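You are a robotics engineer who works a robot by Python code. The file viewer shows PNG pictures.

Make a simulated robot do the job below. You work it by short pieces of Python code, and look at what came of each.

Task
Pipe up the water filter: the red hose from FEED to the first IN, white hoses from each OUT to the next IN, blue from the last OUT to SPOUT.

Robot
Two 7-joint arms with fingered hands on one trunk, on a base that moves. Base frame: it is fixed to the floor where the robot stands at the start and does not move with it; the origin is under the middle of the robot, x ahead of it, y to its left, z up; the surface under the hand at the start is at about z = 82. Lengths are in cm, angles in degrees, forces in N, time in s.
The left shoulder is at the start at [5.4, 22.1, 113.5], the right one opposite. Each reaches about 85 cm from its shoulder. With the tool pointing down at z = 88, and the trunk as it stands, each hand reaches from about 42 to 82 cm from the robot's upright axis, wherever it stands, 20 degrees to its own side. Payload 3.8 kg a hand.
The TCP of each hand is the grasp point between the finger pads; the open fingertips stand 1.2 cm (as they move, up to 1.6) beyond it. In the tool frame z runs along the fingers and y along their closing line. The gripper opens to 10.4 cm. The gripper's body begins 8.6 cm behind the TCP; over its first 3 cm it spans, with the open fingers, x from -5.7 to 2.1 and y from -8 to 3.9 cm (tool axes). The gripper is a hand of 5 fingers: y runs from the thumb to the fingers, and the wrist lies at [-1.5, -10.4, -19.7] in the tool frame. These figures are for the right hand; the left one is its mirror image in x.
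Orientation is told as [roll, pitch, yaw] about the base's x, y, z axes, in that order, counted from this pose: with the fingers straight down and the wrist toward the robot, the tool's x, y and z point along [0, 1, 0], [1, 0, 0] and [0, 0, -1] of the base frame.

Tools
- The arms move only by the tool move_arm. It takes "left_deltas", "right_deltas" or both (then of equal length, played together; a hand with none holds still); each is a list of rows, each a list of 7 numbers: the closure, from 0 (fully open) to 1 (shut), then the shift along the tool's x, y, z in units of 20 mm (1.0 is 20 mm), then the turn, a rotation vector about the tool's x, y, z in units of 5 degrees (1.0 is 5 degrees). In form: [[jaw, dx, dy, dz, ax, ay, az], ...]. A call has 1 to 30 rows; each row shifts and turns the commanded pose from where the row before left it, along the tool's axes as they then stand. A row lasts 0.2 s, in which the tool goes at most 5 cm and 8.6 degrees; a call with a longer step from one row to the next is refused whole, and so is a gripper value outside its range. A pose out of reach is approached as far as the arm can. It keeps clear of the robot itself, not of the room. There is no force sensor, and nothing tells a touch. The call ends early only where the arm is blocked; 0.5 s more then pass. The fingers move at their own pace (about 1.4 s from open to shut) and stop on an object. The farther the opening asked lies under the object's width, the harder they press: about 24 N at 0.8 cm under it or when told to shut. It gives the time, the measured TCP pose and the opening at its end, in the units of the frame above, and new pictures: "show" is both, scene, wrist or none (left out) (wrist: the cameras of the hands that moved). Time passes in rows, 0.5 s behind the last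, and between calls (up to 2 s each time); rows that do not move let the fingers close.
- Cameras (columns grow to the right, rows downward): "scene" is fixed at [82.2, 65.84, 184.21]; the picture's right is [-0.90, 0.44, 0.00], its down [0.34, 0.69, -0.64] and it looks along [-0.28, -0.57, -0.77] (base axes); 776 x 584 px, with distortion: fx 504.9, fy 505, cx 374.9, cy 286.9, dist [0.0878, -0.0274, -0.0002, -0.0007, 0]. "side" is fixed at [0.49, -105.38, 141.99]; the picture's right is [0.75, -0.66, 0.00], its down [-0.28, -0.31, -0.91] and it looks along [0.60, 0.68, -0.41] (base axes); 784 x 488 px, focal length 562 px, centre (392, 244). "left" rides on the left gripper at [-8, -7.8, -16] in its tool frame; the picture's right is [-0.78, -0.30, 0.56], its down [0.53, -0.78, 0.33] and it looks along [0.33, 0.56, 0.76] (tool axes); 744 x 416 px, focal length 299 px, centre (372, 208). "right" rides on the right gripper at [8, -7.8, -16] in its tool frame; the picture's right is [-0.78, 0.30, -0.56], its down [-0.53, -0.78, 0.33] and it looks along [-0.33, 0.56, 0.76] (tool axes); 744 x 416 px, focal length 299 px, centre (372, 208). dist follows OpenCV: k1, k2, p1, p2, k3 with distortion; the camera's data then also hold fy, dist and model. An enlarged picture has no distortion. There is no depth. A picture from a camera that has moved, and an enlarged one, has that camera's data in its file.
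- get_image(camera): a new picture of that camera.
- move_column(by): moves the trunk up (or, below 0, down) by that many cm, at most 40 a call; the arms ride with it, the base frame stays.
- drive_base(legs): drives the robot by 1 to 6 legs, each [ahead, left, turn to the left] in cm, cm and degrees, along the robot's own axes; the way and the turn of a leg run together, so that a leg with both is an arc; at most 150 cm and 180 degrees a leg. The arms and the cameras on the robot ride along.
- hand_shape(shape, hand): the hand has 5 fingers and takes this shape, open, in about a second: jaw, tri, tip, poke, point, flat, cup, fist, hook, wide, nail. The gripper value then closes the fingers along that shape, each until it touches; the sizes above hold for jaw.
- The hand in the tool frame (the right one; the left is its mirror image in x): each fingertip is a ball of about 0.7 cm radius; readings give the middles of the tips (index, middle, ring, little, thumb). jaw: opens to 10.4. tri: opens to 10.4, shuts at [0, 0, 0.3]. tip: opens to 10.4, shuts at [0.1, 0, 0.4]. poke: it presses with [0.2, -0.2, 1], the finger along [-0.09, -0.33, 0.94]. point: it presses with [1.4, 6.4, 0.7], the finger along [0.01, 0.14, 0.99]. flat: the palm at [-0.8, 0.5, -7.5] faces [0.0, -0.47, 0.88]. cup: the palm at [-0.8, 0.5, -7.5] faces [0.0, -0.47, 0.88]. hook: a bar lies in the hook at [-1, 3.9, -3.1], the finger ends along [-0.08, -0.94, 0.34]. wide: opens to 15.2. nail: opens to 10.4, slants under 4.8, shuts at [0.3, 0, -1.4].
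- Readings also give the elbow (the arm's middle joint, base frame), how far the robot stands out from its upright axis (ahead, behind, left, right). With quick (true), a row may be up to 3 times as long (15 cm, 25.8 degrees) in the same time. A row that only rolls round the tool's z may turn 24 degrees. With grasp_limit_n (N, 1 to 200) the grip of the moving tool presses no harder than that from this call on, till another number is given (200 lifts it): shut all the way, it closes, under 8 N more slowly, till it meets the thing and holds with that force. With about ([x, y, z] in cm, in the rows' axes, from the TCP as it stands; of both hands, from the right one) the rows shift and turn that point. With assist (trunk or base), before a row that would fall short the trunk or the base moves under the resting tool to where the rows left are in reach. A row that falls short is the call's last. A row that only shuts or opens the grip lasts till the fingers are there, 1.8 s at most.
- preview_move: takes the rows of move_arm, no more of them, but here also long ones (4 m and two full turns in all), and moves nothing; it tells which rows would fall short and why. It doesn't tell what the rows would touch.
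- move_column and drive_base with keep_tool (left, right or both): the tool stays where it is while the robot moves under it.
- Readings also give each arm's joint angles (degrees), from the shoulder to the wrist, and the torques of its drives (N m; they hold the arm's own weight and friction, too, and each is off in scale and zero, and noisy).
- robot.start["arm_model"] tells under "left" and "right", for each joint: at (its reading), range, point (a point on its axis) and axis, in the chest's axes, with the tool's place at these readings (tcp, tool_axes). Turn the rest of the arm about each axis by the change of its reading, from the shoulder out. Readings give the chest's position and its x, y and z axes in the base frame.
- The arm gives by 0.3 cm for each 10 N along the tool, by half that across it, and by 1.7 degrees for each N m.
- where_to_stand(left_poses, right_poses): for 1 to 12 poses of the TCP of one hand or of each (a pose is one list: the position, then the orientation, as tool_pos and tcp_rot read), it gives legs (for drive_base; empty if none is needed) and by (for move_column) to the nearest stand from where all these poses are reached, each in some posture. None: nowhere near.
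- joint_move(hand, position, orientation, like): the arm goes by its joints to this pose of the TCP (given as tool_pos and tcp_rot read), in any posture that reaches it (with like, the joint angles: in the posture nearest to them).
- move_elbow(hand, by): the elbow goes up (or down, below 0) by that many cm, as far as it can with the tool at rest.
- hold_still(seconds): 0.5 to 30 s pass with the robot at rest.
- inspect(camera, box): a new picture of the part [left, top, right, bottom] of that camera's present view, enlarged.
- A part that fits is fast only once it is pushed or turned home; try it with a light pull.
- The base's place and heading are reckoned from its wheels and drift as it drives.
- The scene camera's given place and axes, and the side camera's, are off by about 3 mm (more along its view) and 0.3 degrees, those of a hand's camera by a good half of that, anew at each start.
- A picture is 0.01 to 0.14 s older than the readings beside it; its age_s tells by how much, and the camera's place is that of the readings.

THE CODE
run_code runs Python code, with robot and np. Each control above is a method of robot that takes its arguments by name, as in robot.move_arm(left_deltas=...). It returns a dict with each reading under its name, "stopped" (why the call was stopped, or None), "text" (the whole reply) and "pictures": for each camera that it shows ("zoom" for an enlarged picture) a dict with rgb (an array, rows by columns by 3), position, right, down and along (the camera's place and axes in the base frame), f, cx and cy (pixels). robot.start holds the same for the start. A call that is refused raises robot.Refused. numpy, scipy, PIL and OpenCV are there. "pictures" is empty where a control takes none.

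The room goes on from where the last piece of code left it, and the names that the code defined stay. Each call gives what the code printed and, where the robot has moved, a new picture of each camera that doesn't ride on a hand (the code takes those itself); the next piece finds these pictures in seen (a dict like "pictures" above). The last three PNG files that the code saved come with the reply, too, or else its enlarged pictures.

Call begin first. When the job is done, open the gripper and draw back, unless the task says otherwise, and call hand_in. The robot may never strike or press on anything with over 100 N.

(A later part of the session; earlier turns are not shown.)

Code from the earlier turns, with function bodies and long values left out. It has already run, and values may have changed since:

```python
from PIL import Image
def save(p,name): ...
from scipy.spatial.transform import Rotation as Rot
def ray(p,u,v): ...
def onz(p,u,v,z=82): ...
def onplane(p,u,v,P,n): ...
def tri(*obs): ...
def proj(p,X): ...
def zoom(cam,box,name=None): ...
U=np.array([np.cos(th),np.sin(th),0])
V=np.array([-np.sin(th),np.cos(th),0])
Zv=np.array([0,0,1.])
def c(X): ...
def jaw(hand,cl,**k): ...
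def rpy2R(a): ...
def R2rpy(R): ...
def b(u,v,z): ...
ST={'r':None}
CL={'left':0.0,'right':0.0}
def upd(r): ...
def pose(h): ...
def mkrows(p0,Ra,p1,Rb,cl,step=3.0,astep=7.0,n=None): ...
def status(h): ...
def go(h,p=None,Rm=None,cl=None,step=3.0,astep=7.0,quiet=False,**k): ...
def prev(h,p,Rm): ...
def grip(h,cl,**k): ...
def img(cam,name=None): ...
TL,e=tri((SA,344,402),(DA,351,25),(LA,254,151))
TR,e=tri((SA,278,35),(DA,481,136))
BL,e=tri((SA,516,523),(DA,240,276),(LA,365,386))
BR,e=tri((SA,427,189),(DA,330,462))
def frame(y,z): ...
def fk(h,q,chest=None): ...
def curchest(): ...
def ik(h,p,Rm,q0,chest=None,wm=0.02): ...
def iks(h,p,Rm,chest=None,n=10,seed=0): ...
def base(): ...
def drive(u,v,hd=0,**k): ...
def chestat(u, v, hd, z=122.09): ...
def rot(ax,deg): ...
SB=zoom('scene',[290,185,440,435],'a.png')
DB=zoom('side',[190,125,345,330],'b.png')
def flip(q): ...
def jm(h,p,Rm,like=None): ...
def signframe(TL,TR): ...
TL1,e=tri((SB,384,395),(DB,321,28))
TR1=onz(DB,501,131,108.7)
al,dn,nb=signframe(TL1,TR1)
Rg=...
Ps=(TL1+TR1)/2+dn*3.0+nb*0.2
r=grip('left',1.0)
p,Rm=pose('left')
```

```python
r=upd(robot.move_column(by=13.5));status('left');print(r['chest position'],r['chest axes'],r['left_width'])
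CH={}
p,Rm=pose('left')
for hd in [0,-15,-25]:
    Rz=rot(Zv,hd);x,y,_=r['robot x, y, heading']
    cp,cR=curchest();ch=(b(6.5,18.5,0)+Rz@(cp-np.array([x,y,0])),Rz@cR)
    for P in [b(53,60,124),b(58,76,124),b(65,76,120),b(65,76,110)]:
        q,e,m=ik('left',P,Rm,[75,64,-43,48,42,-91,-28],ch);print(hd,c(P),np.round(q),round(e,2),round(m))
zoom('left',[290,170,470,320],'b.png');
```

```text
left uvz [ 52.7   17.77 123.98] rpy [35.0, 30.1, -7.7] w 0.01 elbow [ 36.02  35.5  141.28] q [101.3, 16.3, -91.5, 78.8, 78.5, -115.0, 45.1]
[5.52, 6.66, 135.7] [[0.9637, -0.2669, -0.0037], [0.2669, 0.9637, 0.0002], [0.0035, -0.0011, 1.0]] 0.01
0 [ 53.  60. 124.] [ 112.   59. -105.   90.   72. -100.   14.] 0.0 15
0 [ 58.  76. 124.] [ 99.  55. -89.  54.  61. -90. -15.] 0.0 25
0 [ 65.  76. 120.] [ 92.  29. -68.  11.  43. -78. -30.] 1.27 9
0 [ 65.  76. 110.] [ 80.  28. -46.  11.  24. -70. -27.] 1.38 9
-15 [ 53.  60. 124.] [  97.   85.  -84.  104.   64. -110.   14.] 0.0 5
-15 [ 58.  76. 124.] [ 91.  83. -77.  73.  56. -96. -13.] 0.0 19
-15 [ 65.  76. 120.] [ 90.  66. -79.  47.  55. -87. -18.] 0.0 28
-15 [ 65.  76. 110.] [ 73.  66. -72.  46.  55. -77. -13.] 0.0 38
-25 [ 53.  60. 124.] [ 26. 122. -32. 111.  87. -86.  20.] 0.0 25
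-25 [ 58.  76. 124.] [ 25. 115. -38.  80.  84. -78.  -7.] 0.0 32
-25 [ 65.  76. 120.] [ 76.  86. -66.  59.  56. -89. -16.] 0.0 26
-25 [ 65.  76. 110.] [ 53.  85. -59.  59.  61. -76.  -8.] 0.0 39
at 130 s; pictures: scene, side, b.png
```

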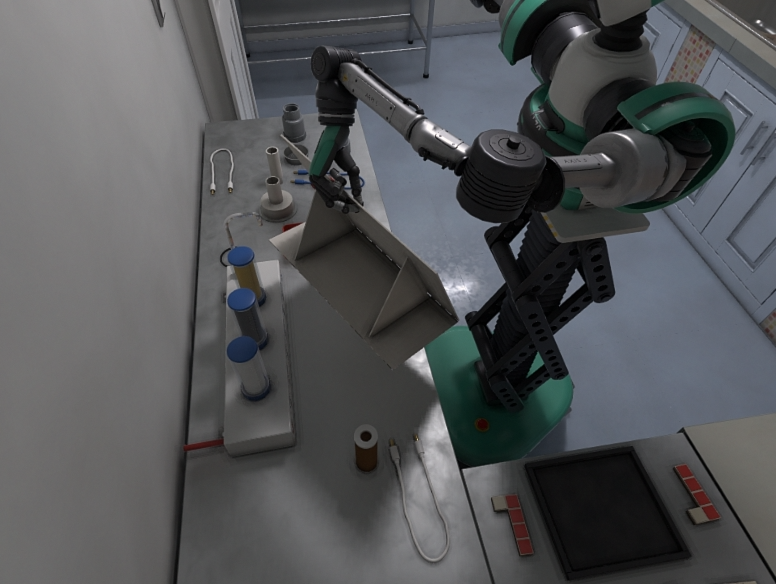

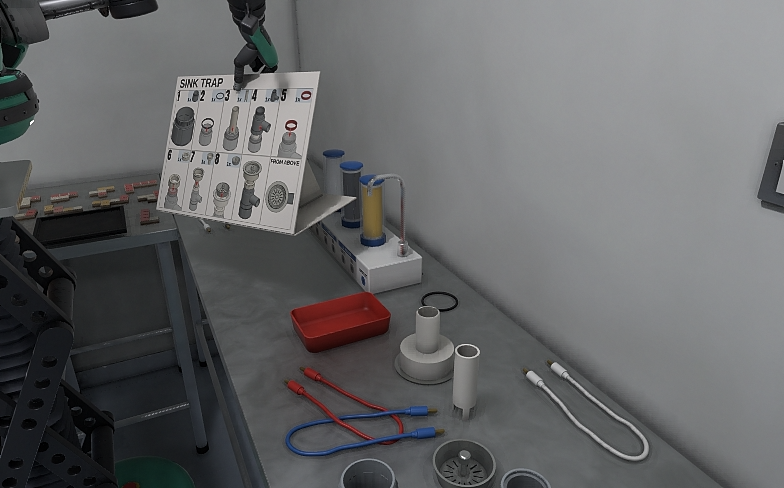

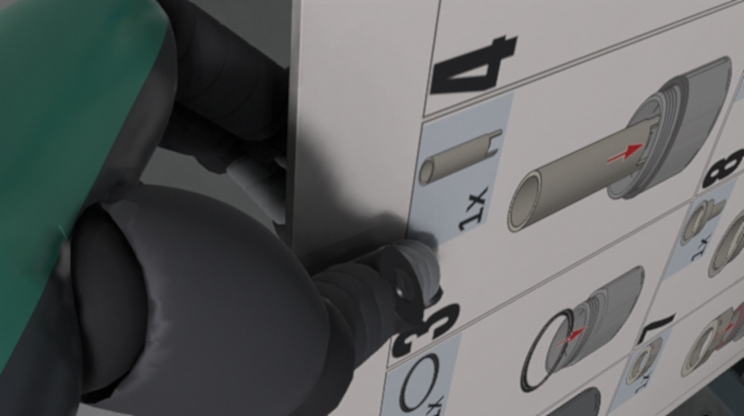

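```python
ims=[]
for i in range(6):
    upd(robot.hold_still(seconds=0.5));ims.append(img('side')['rgb'][30:280,130:440]);print(ST['r']['clock'],ST['r']['left_fingertips'])
Image.fromarray(np.vstack([np.hstack(ims[:3]),np.hstack(ims[3:])])).save('a.png')
zoom('left',[290,170,470,320],'b.png');
```

```text
132.8 [[-0.72, 0.54, 0.25], [0.77, 0.63, 0.47], [2.52, -0.53, -6.46], [3.77, -0.48, -7.11], [0.41, -0.73, 0.23]]
134.1 [[-0.5, 0.68, 0.27], [1.04, 0.53, 0.39], [2.52, -0.53, -6.46], [3.77, -0.48, -7.11], [0.22, -0.72, 0.22]]
135.5 [[-0.5, 0.68, 0.27], [1.04, 0.53, 0.39], [2.52, -0.53, -6.46], [3.77, -0.48, -7.11], [0.22, -0.72, 0.22]]
136.8 [[-0.5, 0.68, 0.27], [1.04, 0.53, 0.39], [2.52, -0.53, -6.46], [3.77, -0.48, -7.11], [0.22, -0.72, 0.22]]
138.2 [[-0.5, 0.68, 0.27], [1.04, 0.53, 0.39], [2.52, -0.53, -6.46], [3.77, -0.48, -7.11], [0.22, -0.72, 0.22]]
139.6 [[-0.5, 0.68, 0.27], [1.04, 0.53, 0.39], [2.52, -0.53, -6.46], [3.77, -0.48, -7.11], [0.22, -0.72, 0.22]]
at 141 s; pictures: scene, side, a.png, b.png
```

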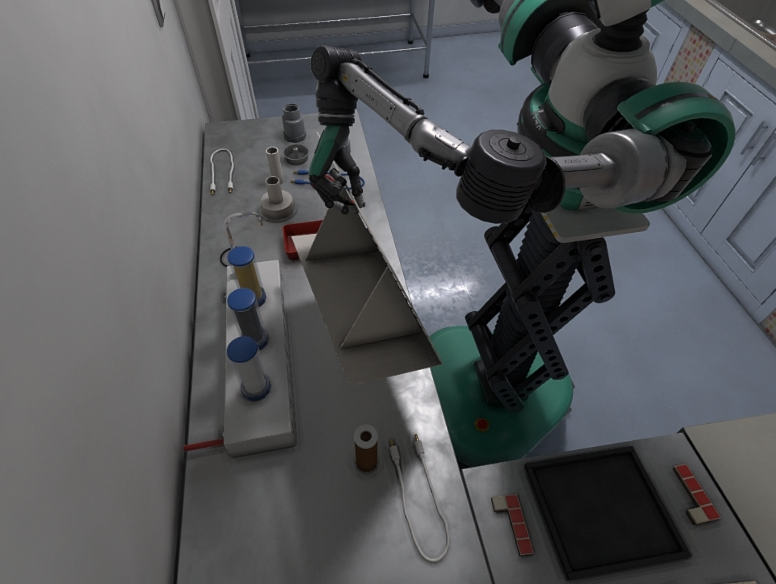

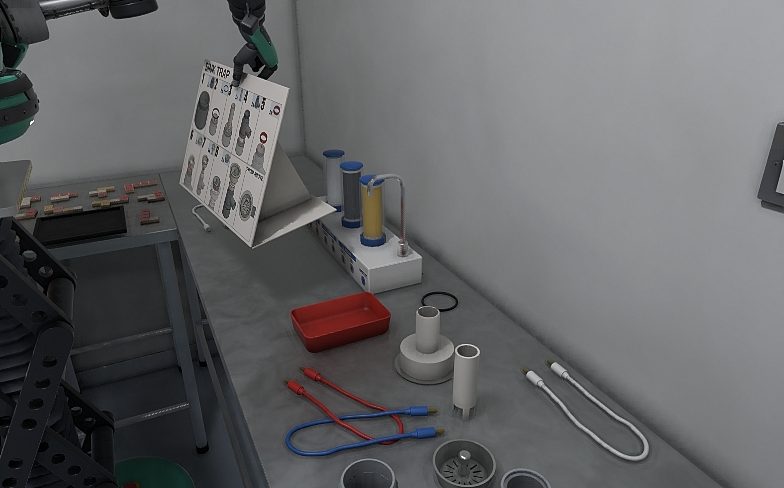

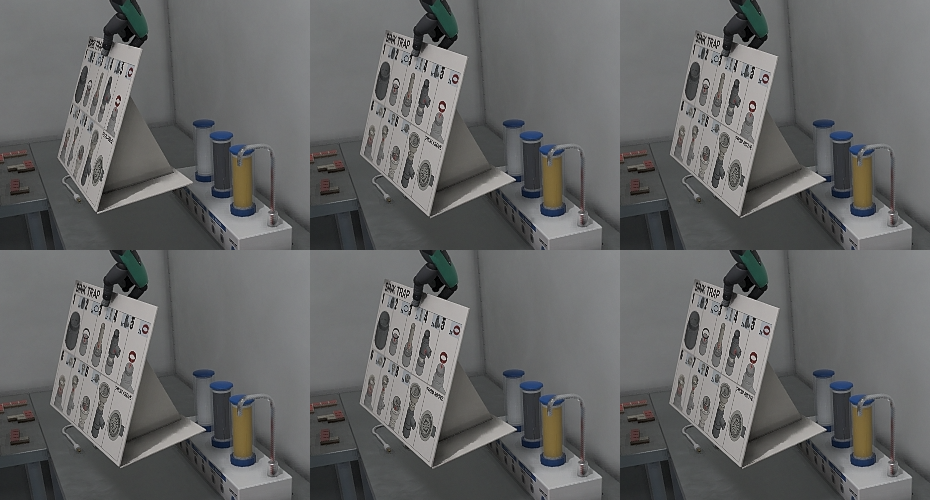

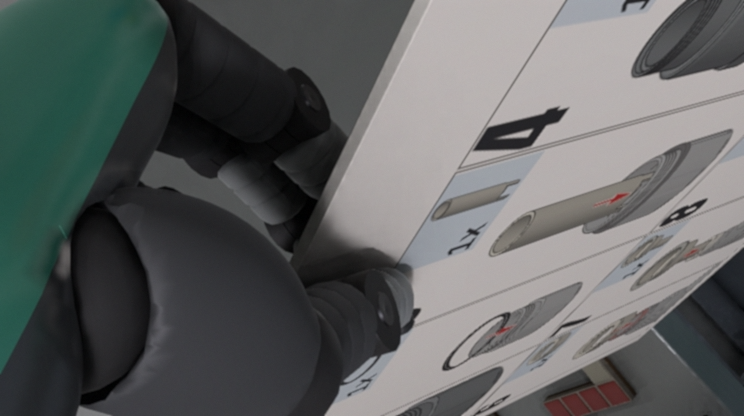

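```python
def glide(h,p=None,Rm=None,n=30,quiet=False,**k):
    p0,Ra=pose(h);p=p0 if p is None else np.array(p,float);Rm=Ra if Rm is None else Rm
    rv=Rot.from_matrix(Ra.T@Rm).as_rotvec();t=np.linspace(0,1,n+1);s=(1-np.cos(np.pi*t))/2
    rows=[]
    for i in range(n):
        Rc=Ra@Rot.from_rotvec(rv*s[i]).as_matrix();ds=s[i+1]-s[i]
        rows.append([float(CL[h])]+[float(x) for x in Rc.T@(p-p0)*ds/2]+[float(x) for x in np.degrees(rv*ds)/5])
    r=upd(robot.move_arm(**{h+'_deltas':rows},**k))
    p1,Rb=pose(h);e=np.linalg.norm(p1-p);ea=np.degrees(Rot.from_matrix(Rb.T@Rm).magnitude())
    if not quiet or e>0.5 or ea>2: status(h);print('  err %.2f cm %.1f deg'%(e,ea))
    return e<0.6 and ea<2.5 and not r['stopped']
S=seen['scene'];D=seen['side']
print('BL',c(tri((S,440,363),(D,180,183))[0]),'footBR',c(tri((S,291,236),(D,337,210))[0]),'BR',c(onplane(D,252,247,b(0,-3,0),V)))
p,Rm=pose('left');RG=Rm.copy()
print(prev('left',b(52,50,125),Rm)['text'])
```

```text
BL [39.71 37.42 99.16] footBR [ 65.26  -1.   101.05] BR [47.28 -3.   97.34]
every row is in reach
left fingertips at the last pose, as now bent (base frame): [[63.9, 34.1, 124.4], [64.3, 35.3, 125.2], [66.3, 32.3, 131.3], [66.9, 32.8, 132.3], [63.0, 34.7, 125.5]]
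at 144 s; pictures: scene, side
```

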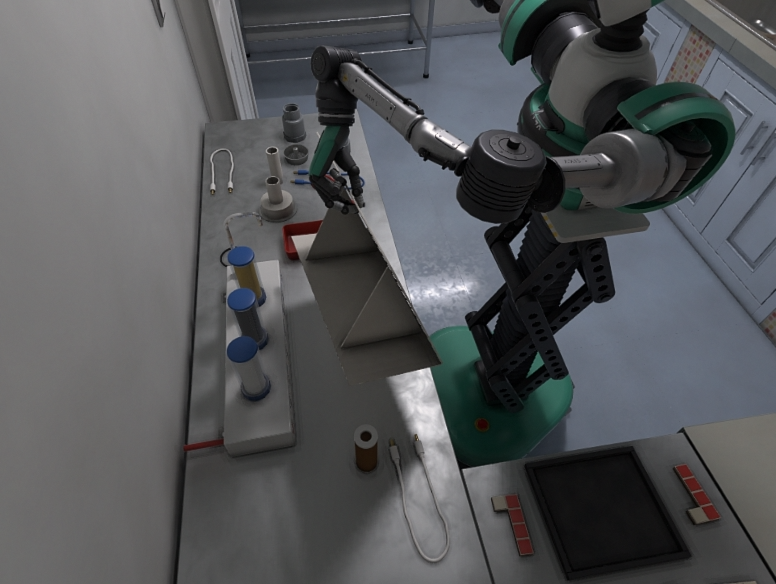

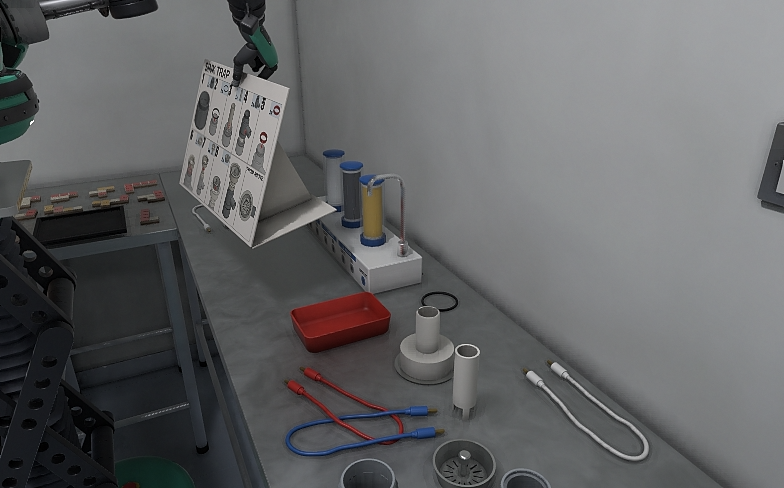

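```python
glide('left',b(52,50,126))
upd(robot.hold_still(seconds=1))
img('scene','a.png')
drive(6.5,17.5,-15,keep_tool='left');status('left')
zoom('left',[290,170,470,320],'b.png');
```

```text
left uvz [ 52.25  49.93 126.18] rpy [34.8, 30.1, -7.7] w 0.12 elbow [ 23.01  53.52 144.24] q [123.1, 58.2, -116.6, 91.3, 77.6, -98.5, 14.7]
  err 0.31 cm 0.0 deg
base (array([ 6.48, 17.52]), np.float64(-14.600000000000001)) [44.8, 36.8, 56.2, 57.4]
left uvz [ 52.18  50.06 126.34] rpy [35.1, 30.1, -7.7] w 0.04 elbow [ 29.36  62.22 142.05] q [130.5, 71.8, -118.8, 107.8, 77.7, -111.1, 29.7]
at 160 s; pictures: scene, side, a.png, b.png
```

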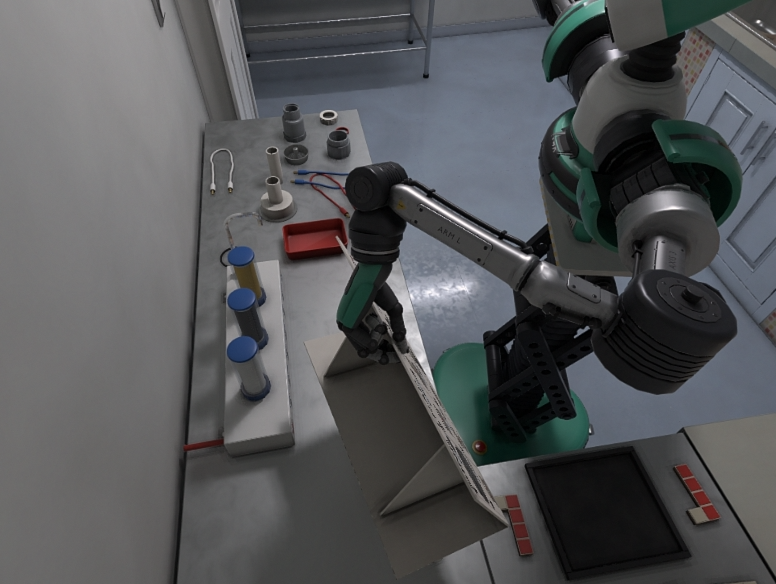

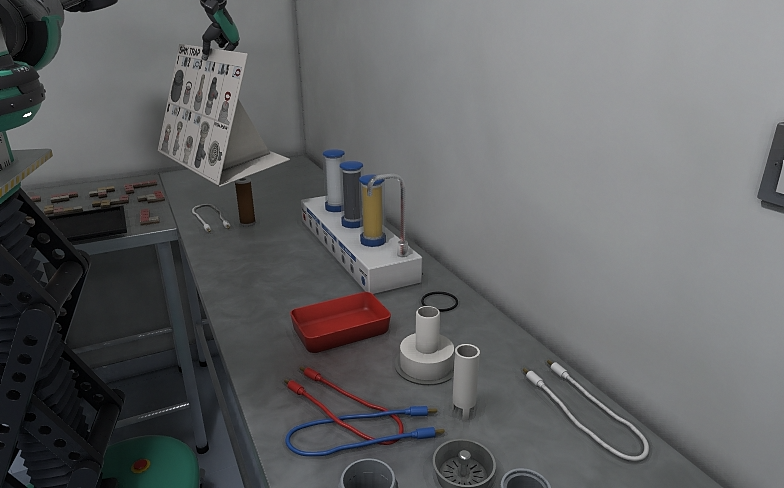

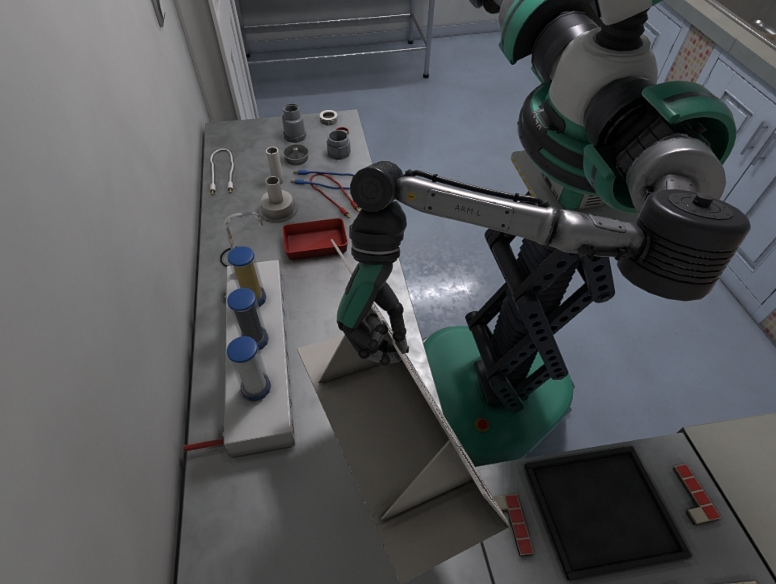

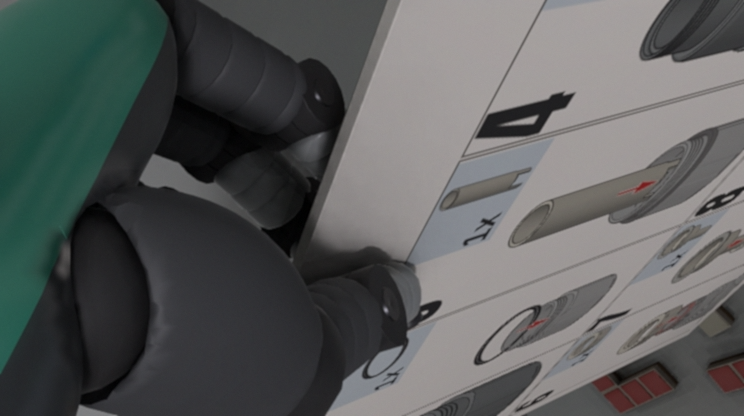

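```python
Rp=rot(Zv,-8)@RG
for P in [b(63,77,124),b(64,77,110),b(67.5,77,106)]:
    print(prev('left',P,Rp)['text'].split('\n')[0])
if glide('left',b(63,77,124),Rp):
    upd(robot.hold_still(seconds=1))
img('left','a.png');zoom('side',[150,30,320,240],'b.png');
```

```text
every row is in reach
every row is in reach
every row is in reach
left uvz [ 63.03  76.95 123.84] rpy [35.0, 30.2, -15.8] w 0.14 elbow [ 29.94  62.3  140.34] q [121.4, 72.1, -119.4, 56.6, 70.6, -82.3, -22.5]
  err 0.17 cm 0.3 deg
at 173 s; pictures: scene, side, a.png, b.png
```

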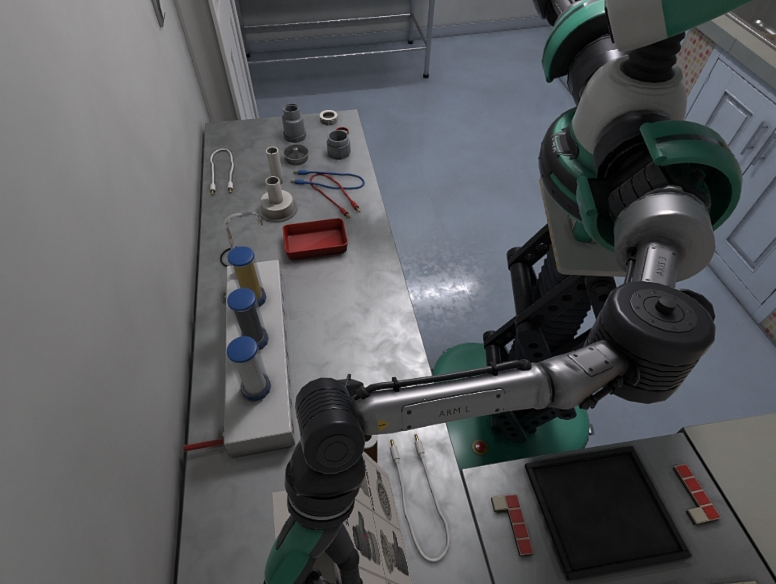

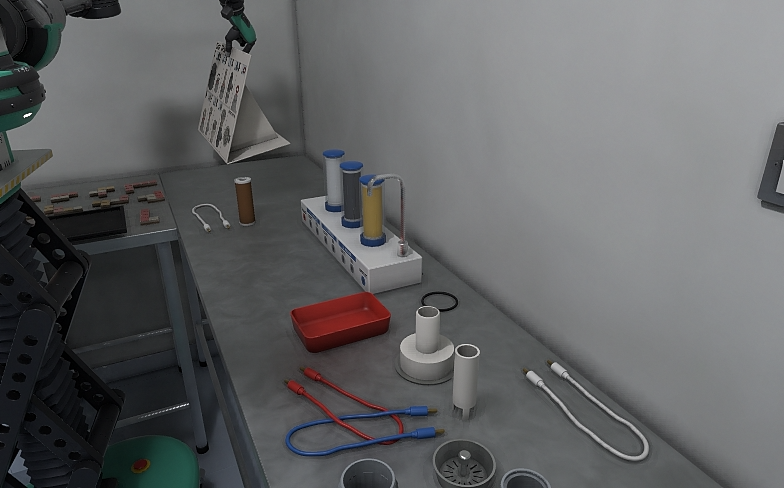

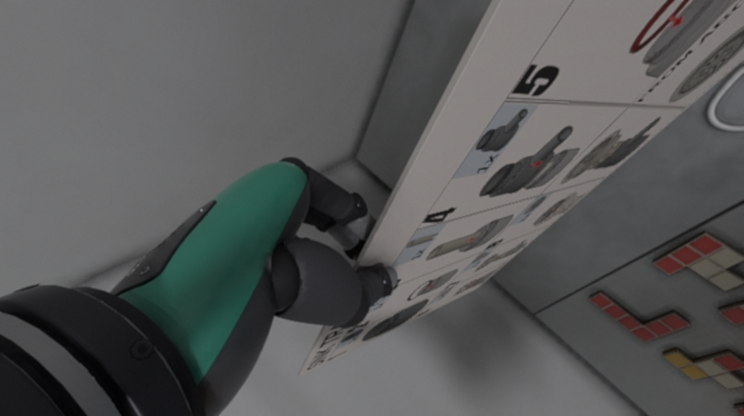

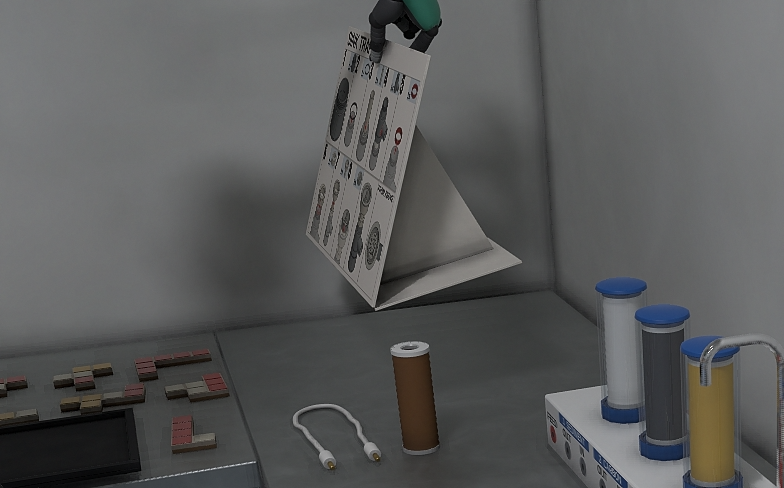

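```python
D=seen['side'];print(c(onplane(D,228,163,b(0,56,0),V)))
glide('left',b(64.5,77,110.5),Rp,n=25)
zoom('side',[150,60,320,240],'a.png')
glide('left',b(65,77,108.3),Rp,n=10)
glide('left',b(67.7,77,106.0),Rp,n=15)
zoom('side',[150,60,320,240],'b.png');print(ST['r']['left_joint torques'])
img('left','c.png');
```

```text
[54.59 56.   97.36]
left uvz [ 64.31  76.96 110.61] rpy [34.4, 30.1, -15.9] w 0.07 elbow [ 32.11  61.21 137.18] q [103.1, 69.2, -122.1, 52.1, 77.9, -64.9, -16.2]
  err 0.22 cm 0.3 deg
left uvz [ 64.95  76.8  108.34] rpy [35.2, 30.1, -15.4] w 0.0 elbow [ 33.34  59.99 136.12] q [97.8, 65.8, -121.6, 47.3, 80.2, -61.7, -16.2]
  err 0.21 cm 0.4 deg
left uvz [ 67.75  76.57 107.37] rpy [35.7, 30.1, -15.0] w 0.11 elbow [ 37.8   53.81 132.53] q [84.7, 50.3, -115.4, 18.6, 91.6, -59.4, -29.4]
  err 1.44 cm 0.8 deg
[2.8, 0.02, 2.04, 0.72, 1.62, 1.1, 0.36]
at 190 s; pictures: scene, side, a.png, b.png, c.png
```

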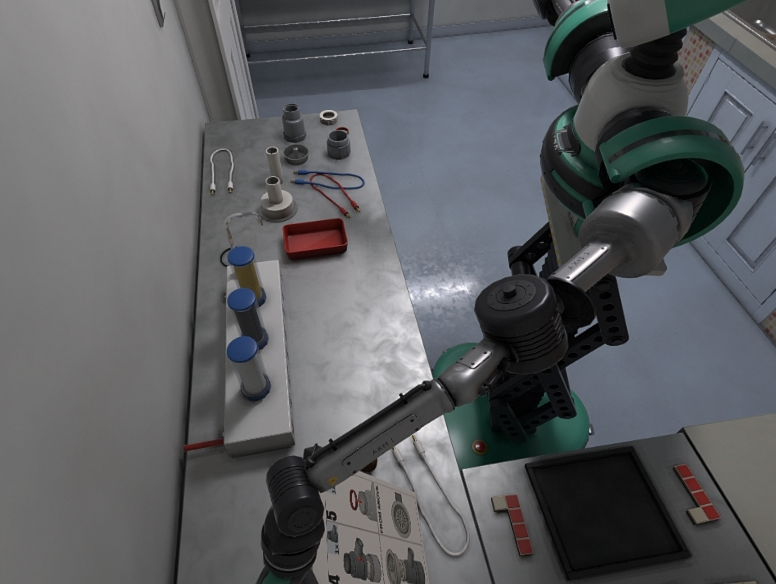

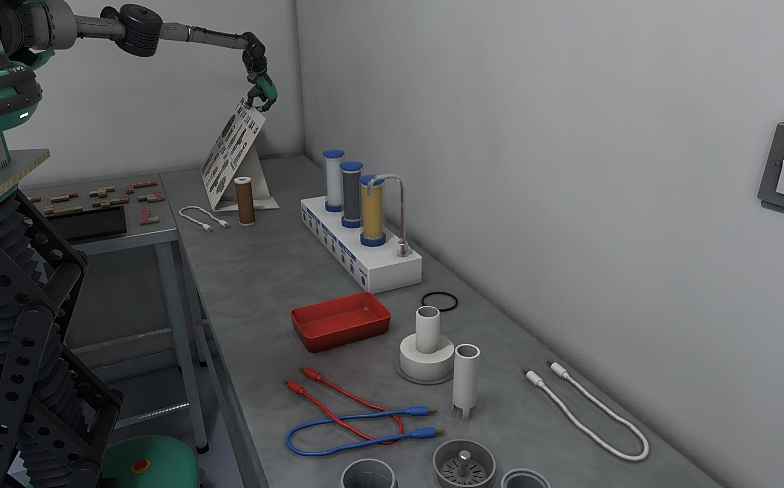

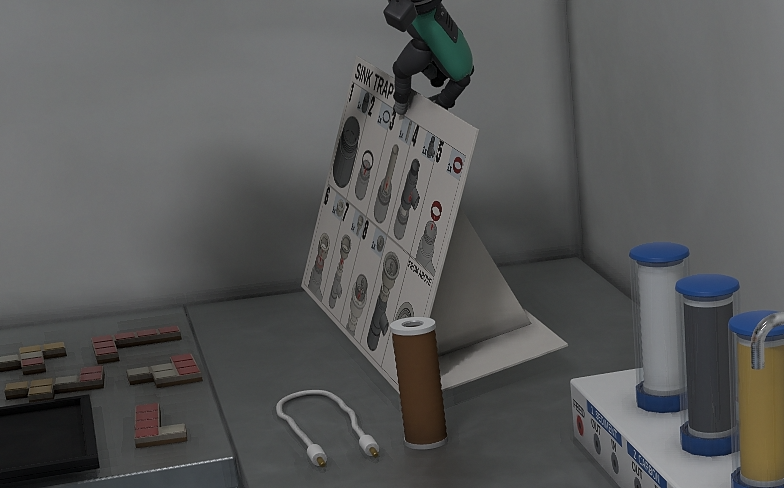

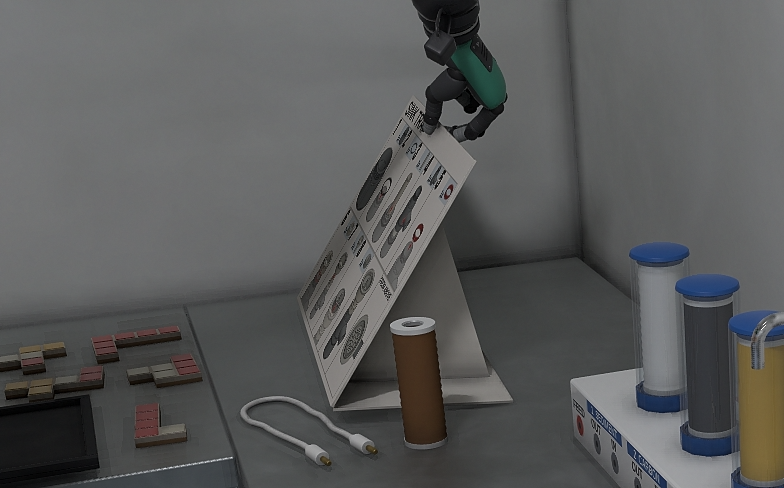

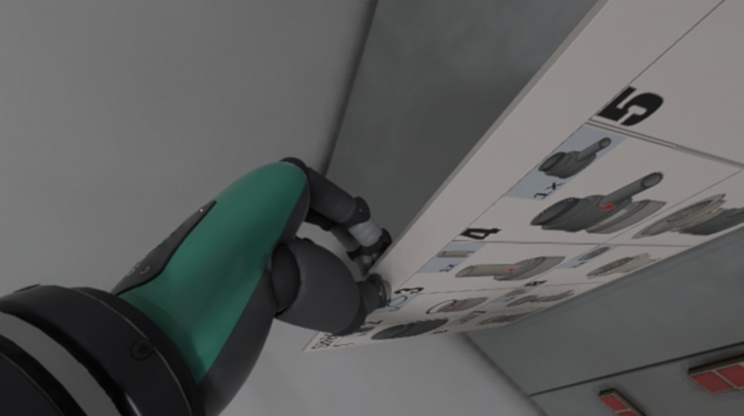

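```python
p,Rm=pose('left')
r=upd(robot.move_arm(left_deltas=mkrows(p,Rm,p+Zv*1.1,Rm,1.0,n=3)));status('left');print(r['left_joint torques'])
grip('left',0.85);grip('left',0.55)
p,Rm=pose('left');PARK=(p.copy(),Rm.copy());status('left')
zoom('side',[150,60,320,240],'a.png')
go('left',p+Zv*5+U*0.5,step=1)
go('left',b(60,68,118))
zoom('side',[150,60,320,240],'b.png');
```

```text
left uvz [ 67.83  76.94 107.56] rpy [35.0, 30.3, -15.3] w 0.06 elbow [ 37.59  54.9  133.62] q [87.0, 52.9, -116.1, 23.4, 89.8, -59.9, -27.5]
[9.94, -0.54, 1.93, -1.63, 0.38, 0.92, 0.23]
left width 1.48 [[-0.85, 1.4, 0.38], [0.96, 1.51, 0.39], [2.4, -0.76, -5.68], [3.62, -0.86, -6.28], [-0.03, -1.54, 0.31]]
left width 4.51 [[-0.87, 2.96, 0.41], [0.82, 3.02, 0.41], [2.52, -0.7, -5.53], [3.58, -0.84, -6.25], [0.01, -3.05, 0.32]]
left uvz [ 67.79  77.18 107.03] rpy [34.8, 30.3, -15.6] w 4.51 elbow [ 37.48  54.86 133.27] q [86.4, 53.0, -115.9, 23.2, 90.2, -59.5, -27.8]
left uvz [ 68.32  77.04 112.02] rpy [34.8, 30.3, -15.6] w 4.52 elbow [ 37.24  54.82 135.6 ] q [92.9, 53.9, -115.1, 24.6, 86.7, -64.6, -29.2]
  err 0.15 cm 0.0 deg
left uvz [ 59.97  68.03 118.34] rpy [34.9, 30.2, -15.5] w 4.52 elbow [ 27.01  64.35 137.82] q [116.8, 80.5, -117.1, 83.3, 64.8, -86.5, -2.6]
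  err 0.34 cm 0.1 deg
at 202 s; pictures: scene, side, a.png, b.png
```

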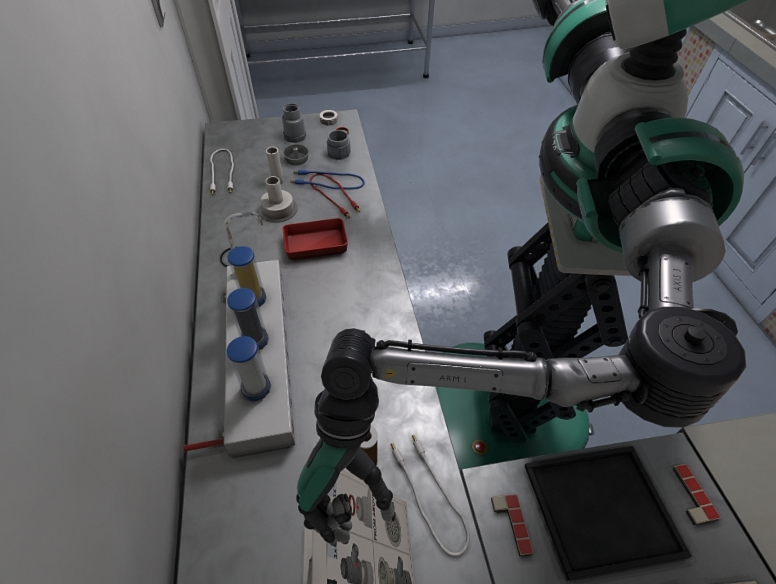

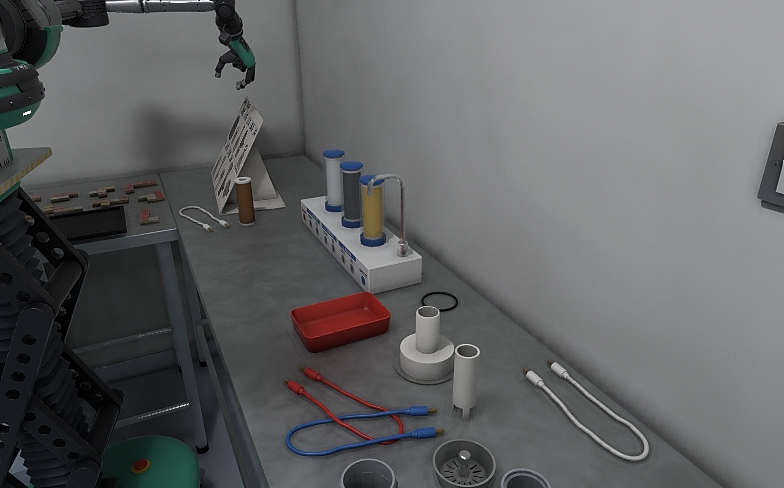

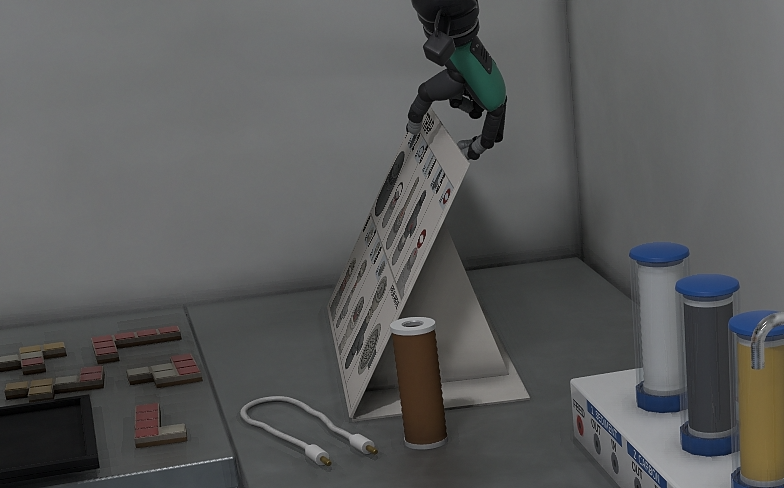

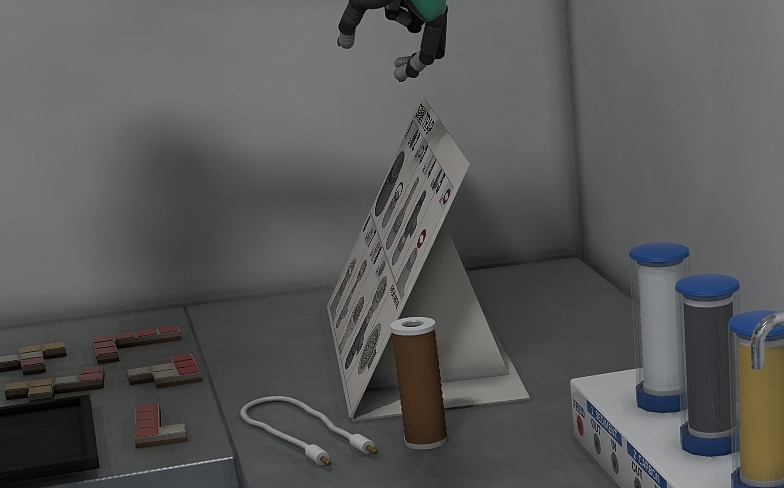

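```python
go('left',b(55,42,132),rpy2R([0,10,-15.4]))
drive(6.5,10,0)
r=upd(robot.move_column(by=-17));print(r['chest position'],r['chest axes'],r['robot x, y, heading']);status('left');status('right')
def plugR(h,d,a):
    # hand frame that holds a level plug pointing along d with the index toward its tip; fingers lean forward by a
    d=np.array(d,float);d[2]=0;d/=np.linalg.norm(d);a=np.radians(a)
    z=np.sin(a)*d-np.cos(a)*Zv;x=np.cos(a)*d+np.sin(a)*Zv
    if h=='left': x=-x
    return np.column_stack([x,np.cross(z,x),z])
for h,vs in [('left',[36,24,12]),('right',[12,0])]:
    for v in vs:
        print(h,v,[(np.round(q),round(m)) for q,e,m in iks(h,b(68,v,85),plugR(h,U,15),n=8)][:3])
```

```text
left uvz [ 55.1   42.03 131.94] rpy [0.1, 10.1, -15.7] w 4.52 elbow [ 26.74  64.68 139.81] q [123.0, 80.8, -95.7, 112.3, 85.9, -93.7, 44.2]
  err 0.12 cm 0.3 deg
base (array([ 6.29, 10.18]), np.float64(-1.7763568394002505e-15)) [47.7, 38.1, 56.8, 57.7]
[8.85, 8.16, 118.66] [[0.9595, -0.2616, -0.1046], [0.2631, 0.9648, 0.0], [0.1009, -0.0275, 0.9945]] [8.77, 8.16, -15.5]
left uvz [ 47.12  46.25 115.14] rpy [-0.5, 10.0, -0.9] w 4.52 elbow [ 16.14  61.07 118.98] q [84.4, 82.9, -45.0, 117.0, 84.1, -101.5, 44.4]
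right uvz [ 37.81 -34.14 126.65] rpy [0.1, -0.1, -15.3] w 9.44 elbow [ 12.38 -41.41 117.43] q [15.4, 83.6, 52.5, 109.8, 92.9, -115.1, 16.3]
left 36 [(array([  94.,   28., -113.,   72., -120.,   86.,  -34.]), 29), (array([ 76.,  31., -83.,  72.,  38., -97., 137.]), 18), (array([  43.,    1.,  -13.,   72.,  -31., -100.,   98.]), 15)]
left 24 [(array([  93.,   10., -113.,   61., -114.,   91.,  -29.]), 24), (array([  80.,   13.,  -90.,   61.,   44., -100.,  145.]), 15), (array([  53.,   -2.,  -36.,   61.,  -16., -107.,  117.]), 8)]
left 12 [(array([ 78., -15., -84.,  29.,  36., -98., 140.]), 8), (array([  85.,  -15., -107.,   29., -118.,   93.,  -36.]), 8), (array([  74.,  -16.,  -70.,   29.,   21., -100.,  137.]), 7)]
right 12 []
right 0 [(array([  92.,    4., -113.,   56., -113.,   92.,  -29.]), 23), (array([  80.,    7.,  -90.,   56.,   45., -100.,  145.]), 15), (array([  67.,    4.,  -66.,   56.,   18., -107.,  135.]), 8)]
at 212 s; pictures: scene, side
```

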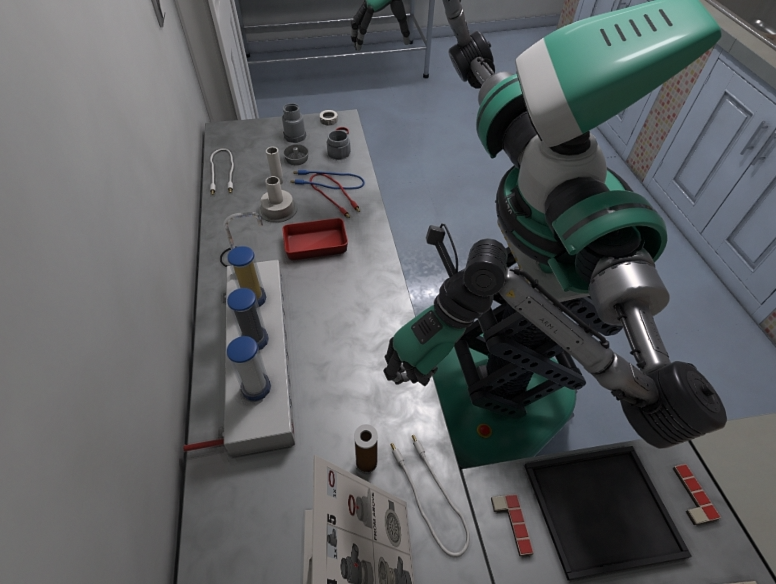

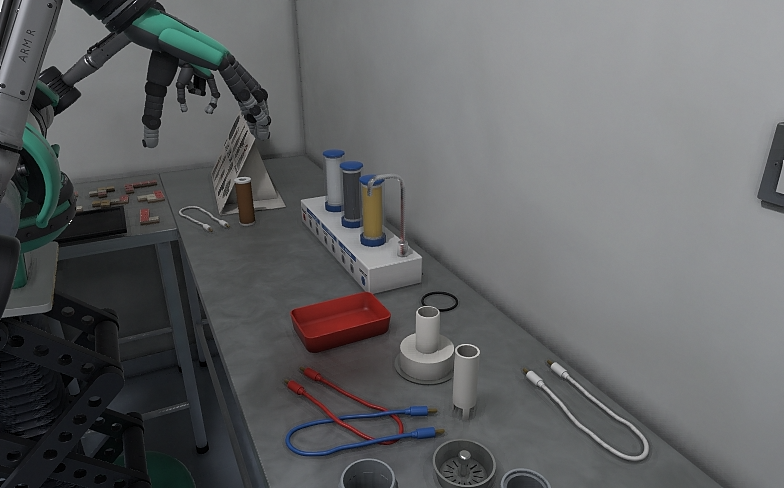

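```python
go('left',b(50,32,108),plugR('left',U,35))
go('left',b(57,30,96))
V1=img('left','a.png')
go('left',b(57,16,96))
V2=img('left','b.png')
```

```text
left uvz [ 50.1   32.28 107.79] rpy [-34.1, -0.4, 72.9] w 4.51 elbow [ 28.93  53.67 125.94] q [115.8, 53.0, -102.7, 134.8, 62.8, -115.5, 172.5]
  err 0.36 cm 2.0 deg
left uvz [56.84 30.1  96.  ] rpy [-34.1, -0.3, 72.8] w 4.51 elbow [ 33.23  50.25 118.48] q [96.3, 43.2, -103.4, 118.5, 45.1, -108.5, 173.0]
  err 0.19 cm 0.1 deg
left uvz [57.22 24.53 96.01] rpy [-34.0, -0.4, 72.8] w 4.51 elbow [ 35.87  45.82 115.91] q [88.7, 33.3, -95.6, 112.4, 42.5, -115.1, 172.8]
  err 8.53 cm 0.1 deg
at 223 s; pictures: scene, side, a.png, b.png
```

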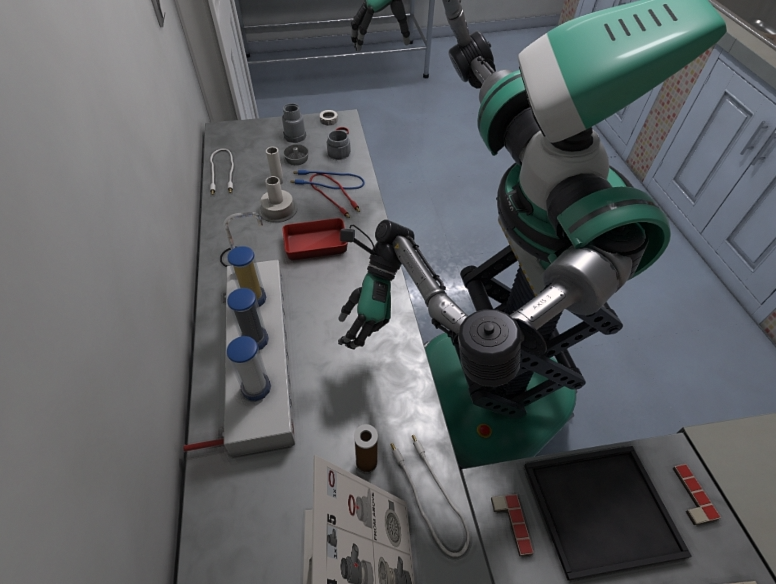

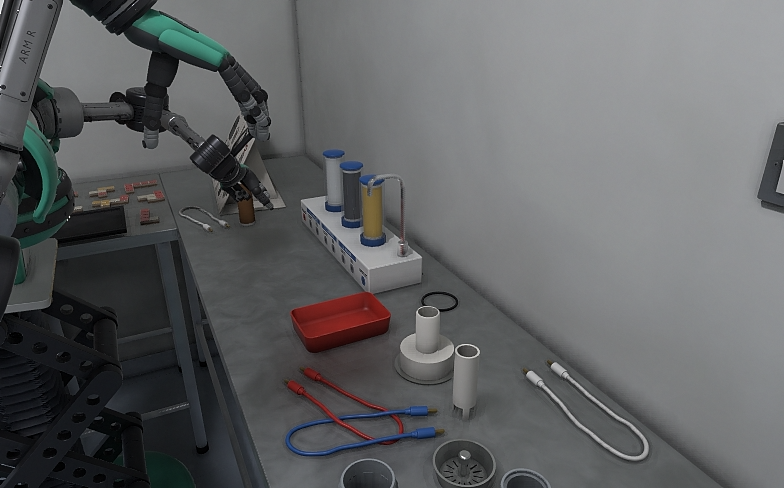

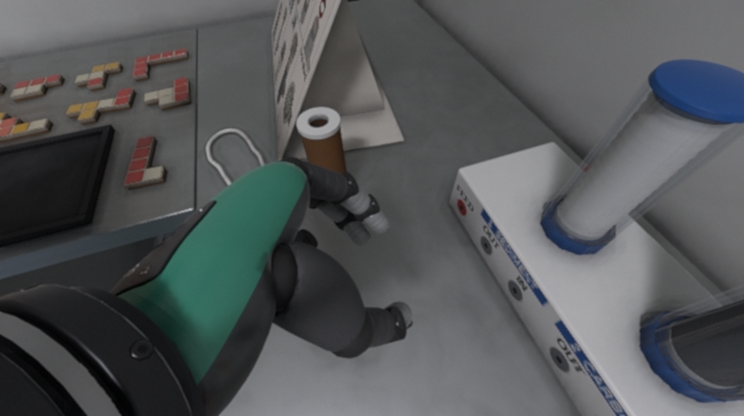

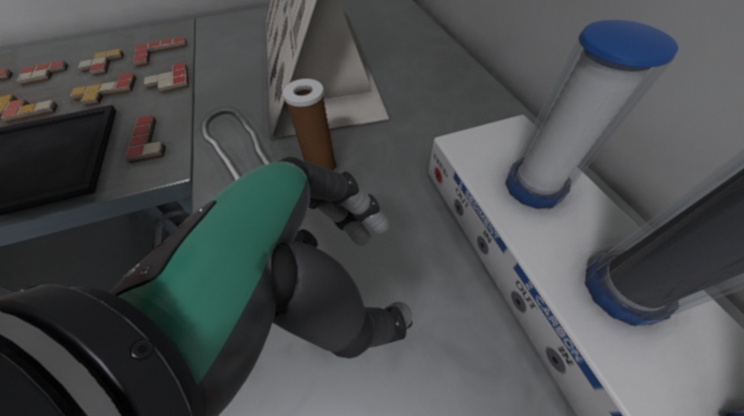

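```python
go('left',b(54,32,108),plugR('left',b(1,-1,0),15))
go('left',b(52,30,126),rpy2R([0,0,-5]))
p,Rm=pose('left');jm('left',p,Rm,flip(ST['r']['left_joint angles']))
go('right',b(45,-25,122),rpy2R([0,0,-15.4]))
p,Rm=pose('right');q,e,m=ik('right',p,Rm,[110,50,-80,100,-90,95,-135]);print(q,e,m)
jm('right',p,Rm,q)
```

```text
left uvz [ 53.84  31.97 107.95] rpy [-14.9, 0.2, 29.3] w 4.51 elbow [ 24.7   57.11 121.73] q [107.1, 64.4, -86.8, 127.7, 62.7, -95.8, 109.2]
  err 0.17 cm 0.4 deg
left uvz [ 51.99  30.09 125.96] rpy [0.1, 0.0, -5.1] w 4.51 elbow [ 27.18  54.07 128.97] q [122.9, 53.4, -74.7, 108.1, 83.5, -104.2, 61.2]
  err 0.10 cm 0.1 deg
left uvz [ 52.02  30.14 125.99] rpy [0.1, 0.0, -5.2] w 4.51 elbow [ 26.89  54.09 128.81] q [123.0, 53.4, -74.5, 108.1, -96.5, 104.3, -119.0]
right uvz [ 45.01 -24.98 122.05] rpy [0.0, 0.1, -15.2] w 9.44 elbow [ 12.34 -41.1  122.08] q [8.3, 92.5, 39.8, 119.6, 94.5, -93.8, 31.3]
  err 0.05 cm 0.2 deg
[ 101.89   87.89  -52.29  119.65  -87.37   96.69 -148.47] 0.001216229308249086 18.306589804773225
right uvz [ 45.06 -25.   122.01] rpy [0.2, 0.0, -15.2] w 9.44 elbow [ 13.64 -41.1  120.98] q [-60.9, 92.1, 110.9, 119.1, -86.7, 96.5, -148.7]
at 244 s; pictures: scene, side
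```

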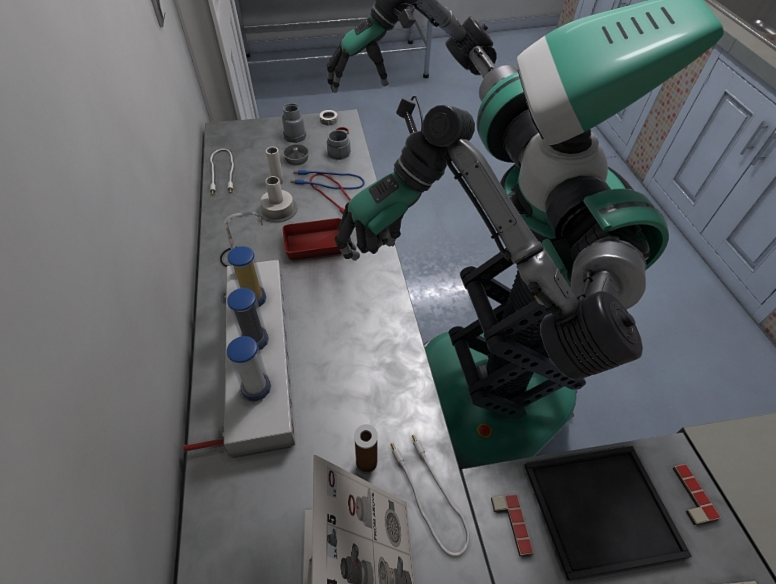

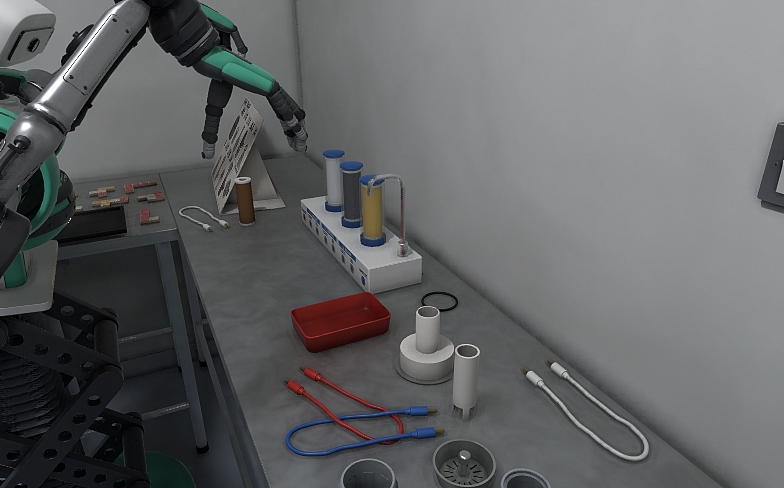

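```python
P=b(56,-20,112);Rm=rpy2R([0,0,-15.4])
q,e,m=ik('right',P,Rm,[100,40,-70,90,-90,90,-135]);print(q,e,m)
jm('right',P,Rm,q)
Ra=img('right','a.png')
zoom('side',[270,340,470,470],'b.png')
zoom('scene',[270,150,380,230],'c.png');
```

```text
[ 106.33   75.55  -78.79  114.14 -102.02   79.55 -140.8 ] 0.0006022041836677505 29.856222489937394
right uvz [ 55.92 -19.93 111.9 ] rpy [0.4, 0.0, -15.7] w 9.44 elbow [ 20.33 -39.72 120.36] q [98.7, 75.4, -71.6, 114.2, -103.5, 80.2, -141.0]
at 254 s; pictures: scene, side, a.png, b.png, c.png
```

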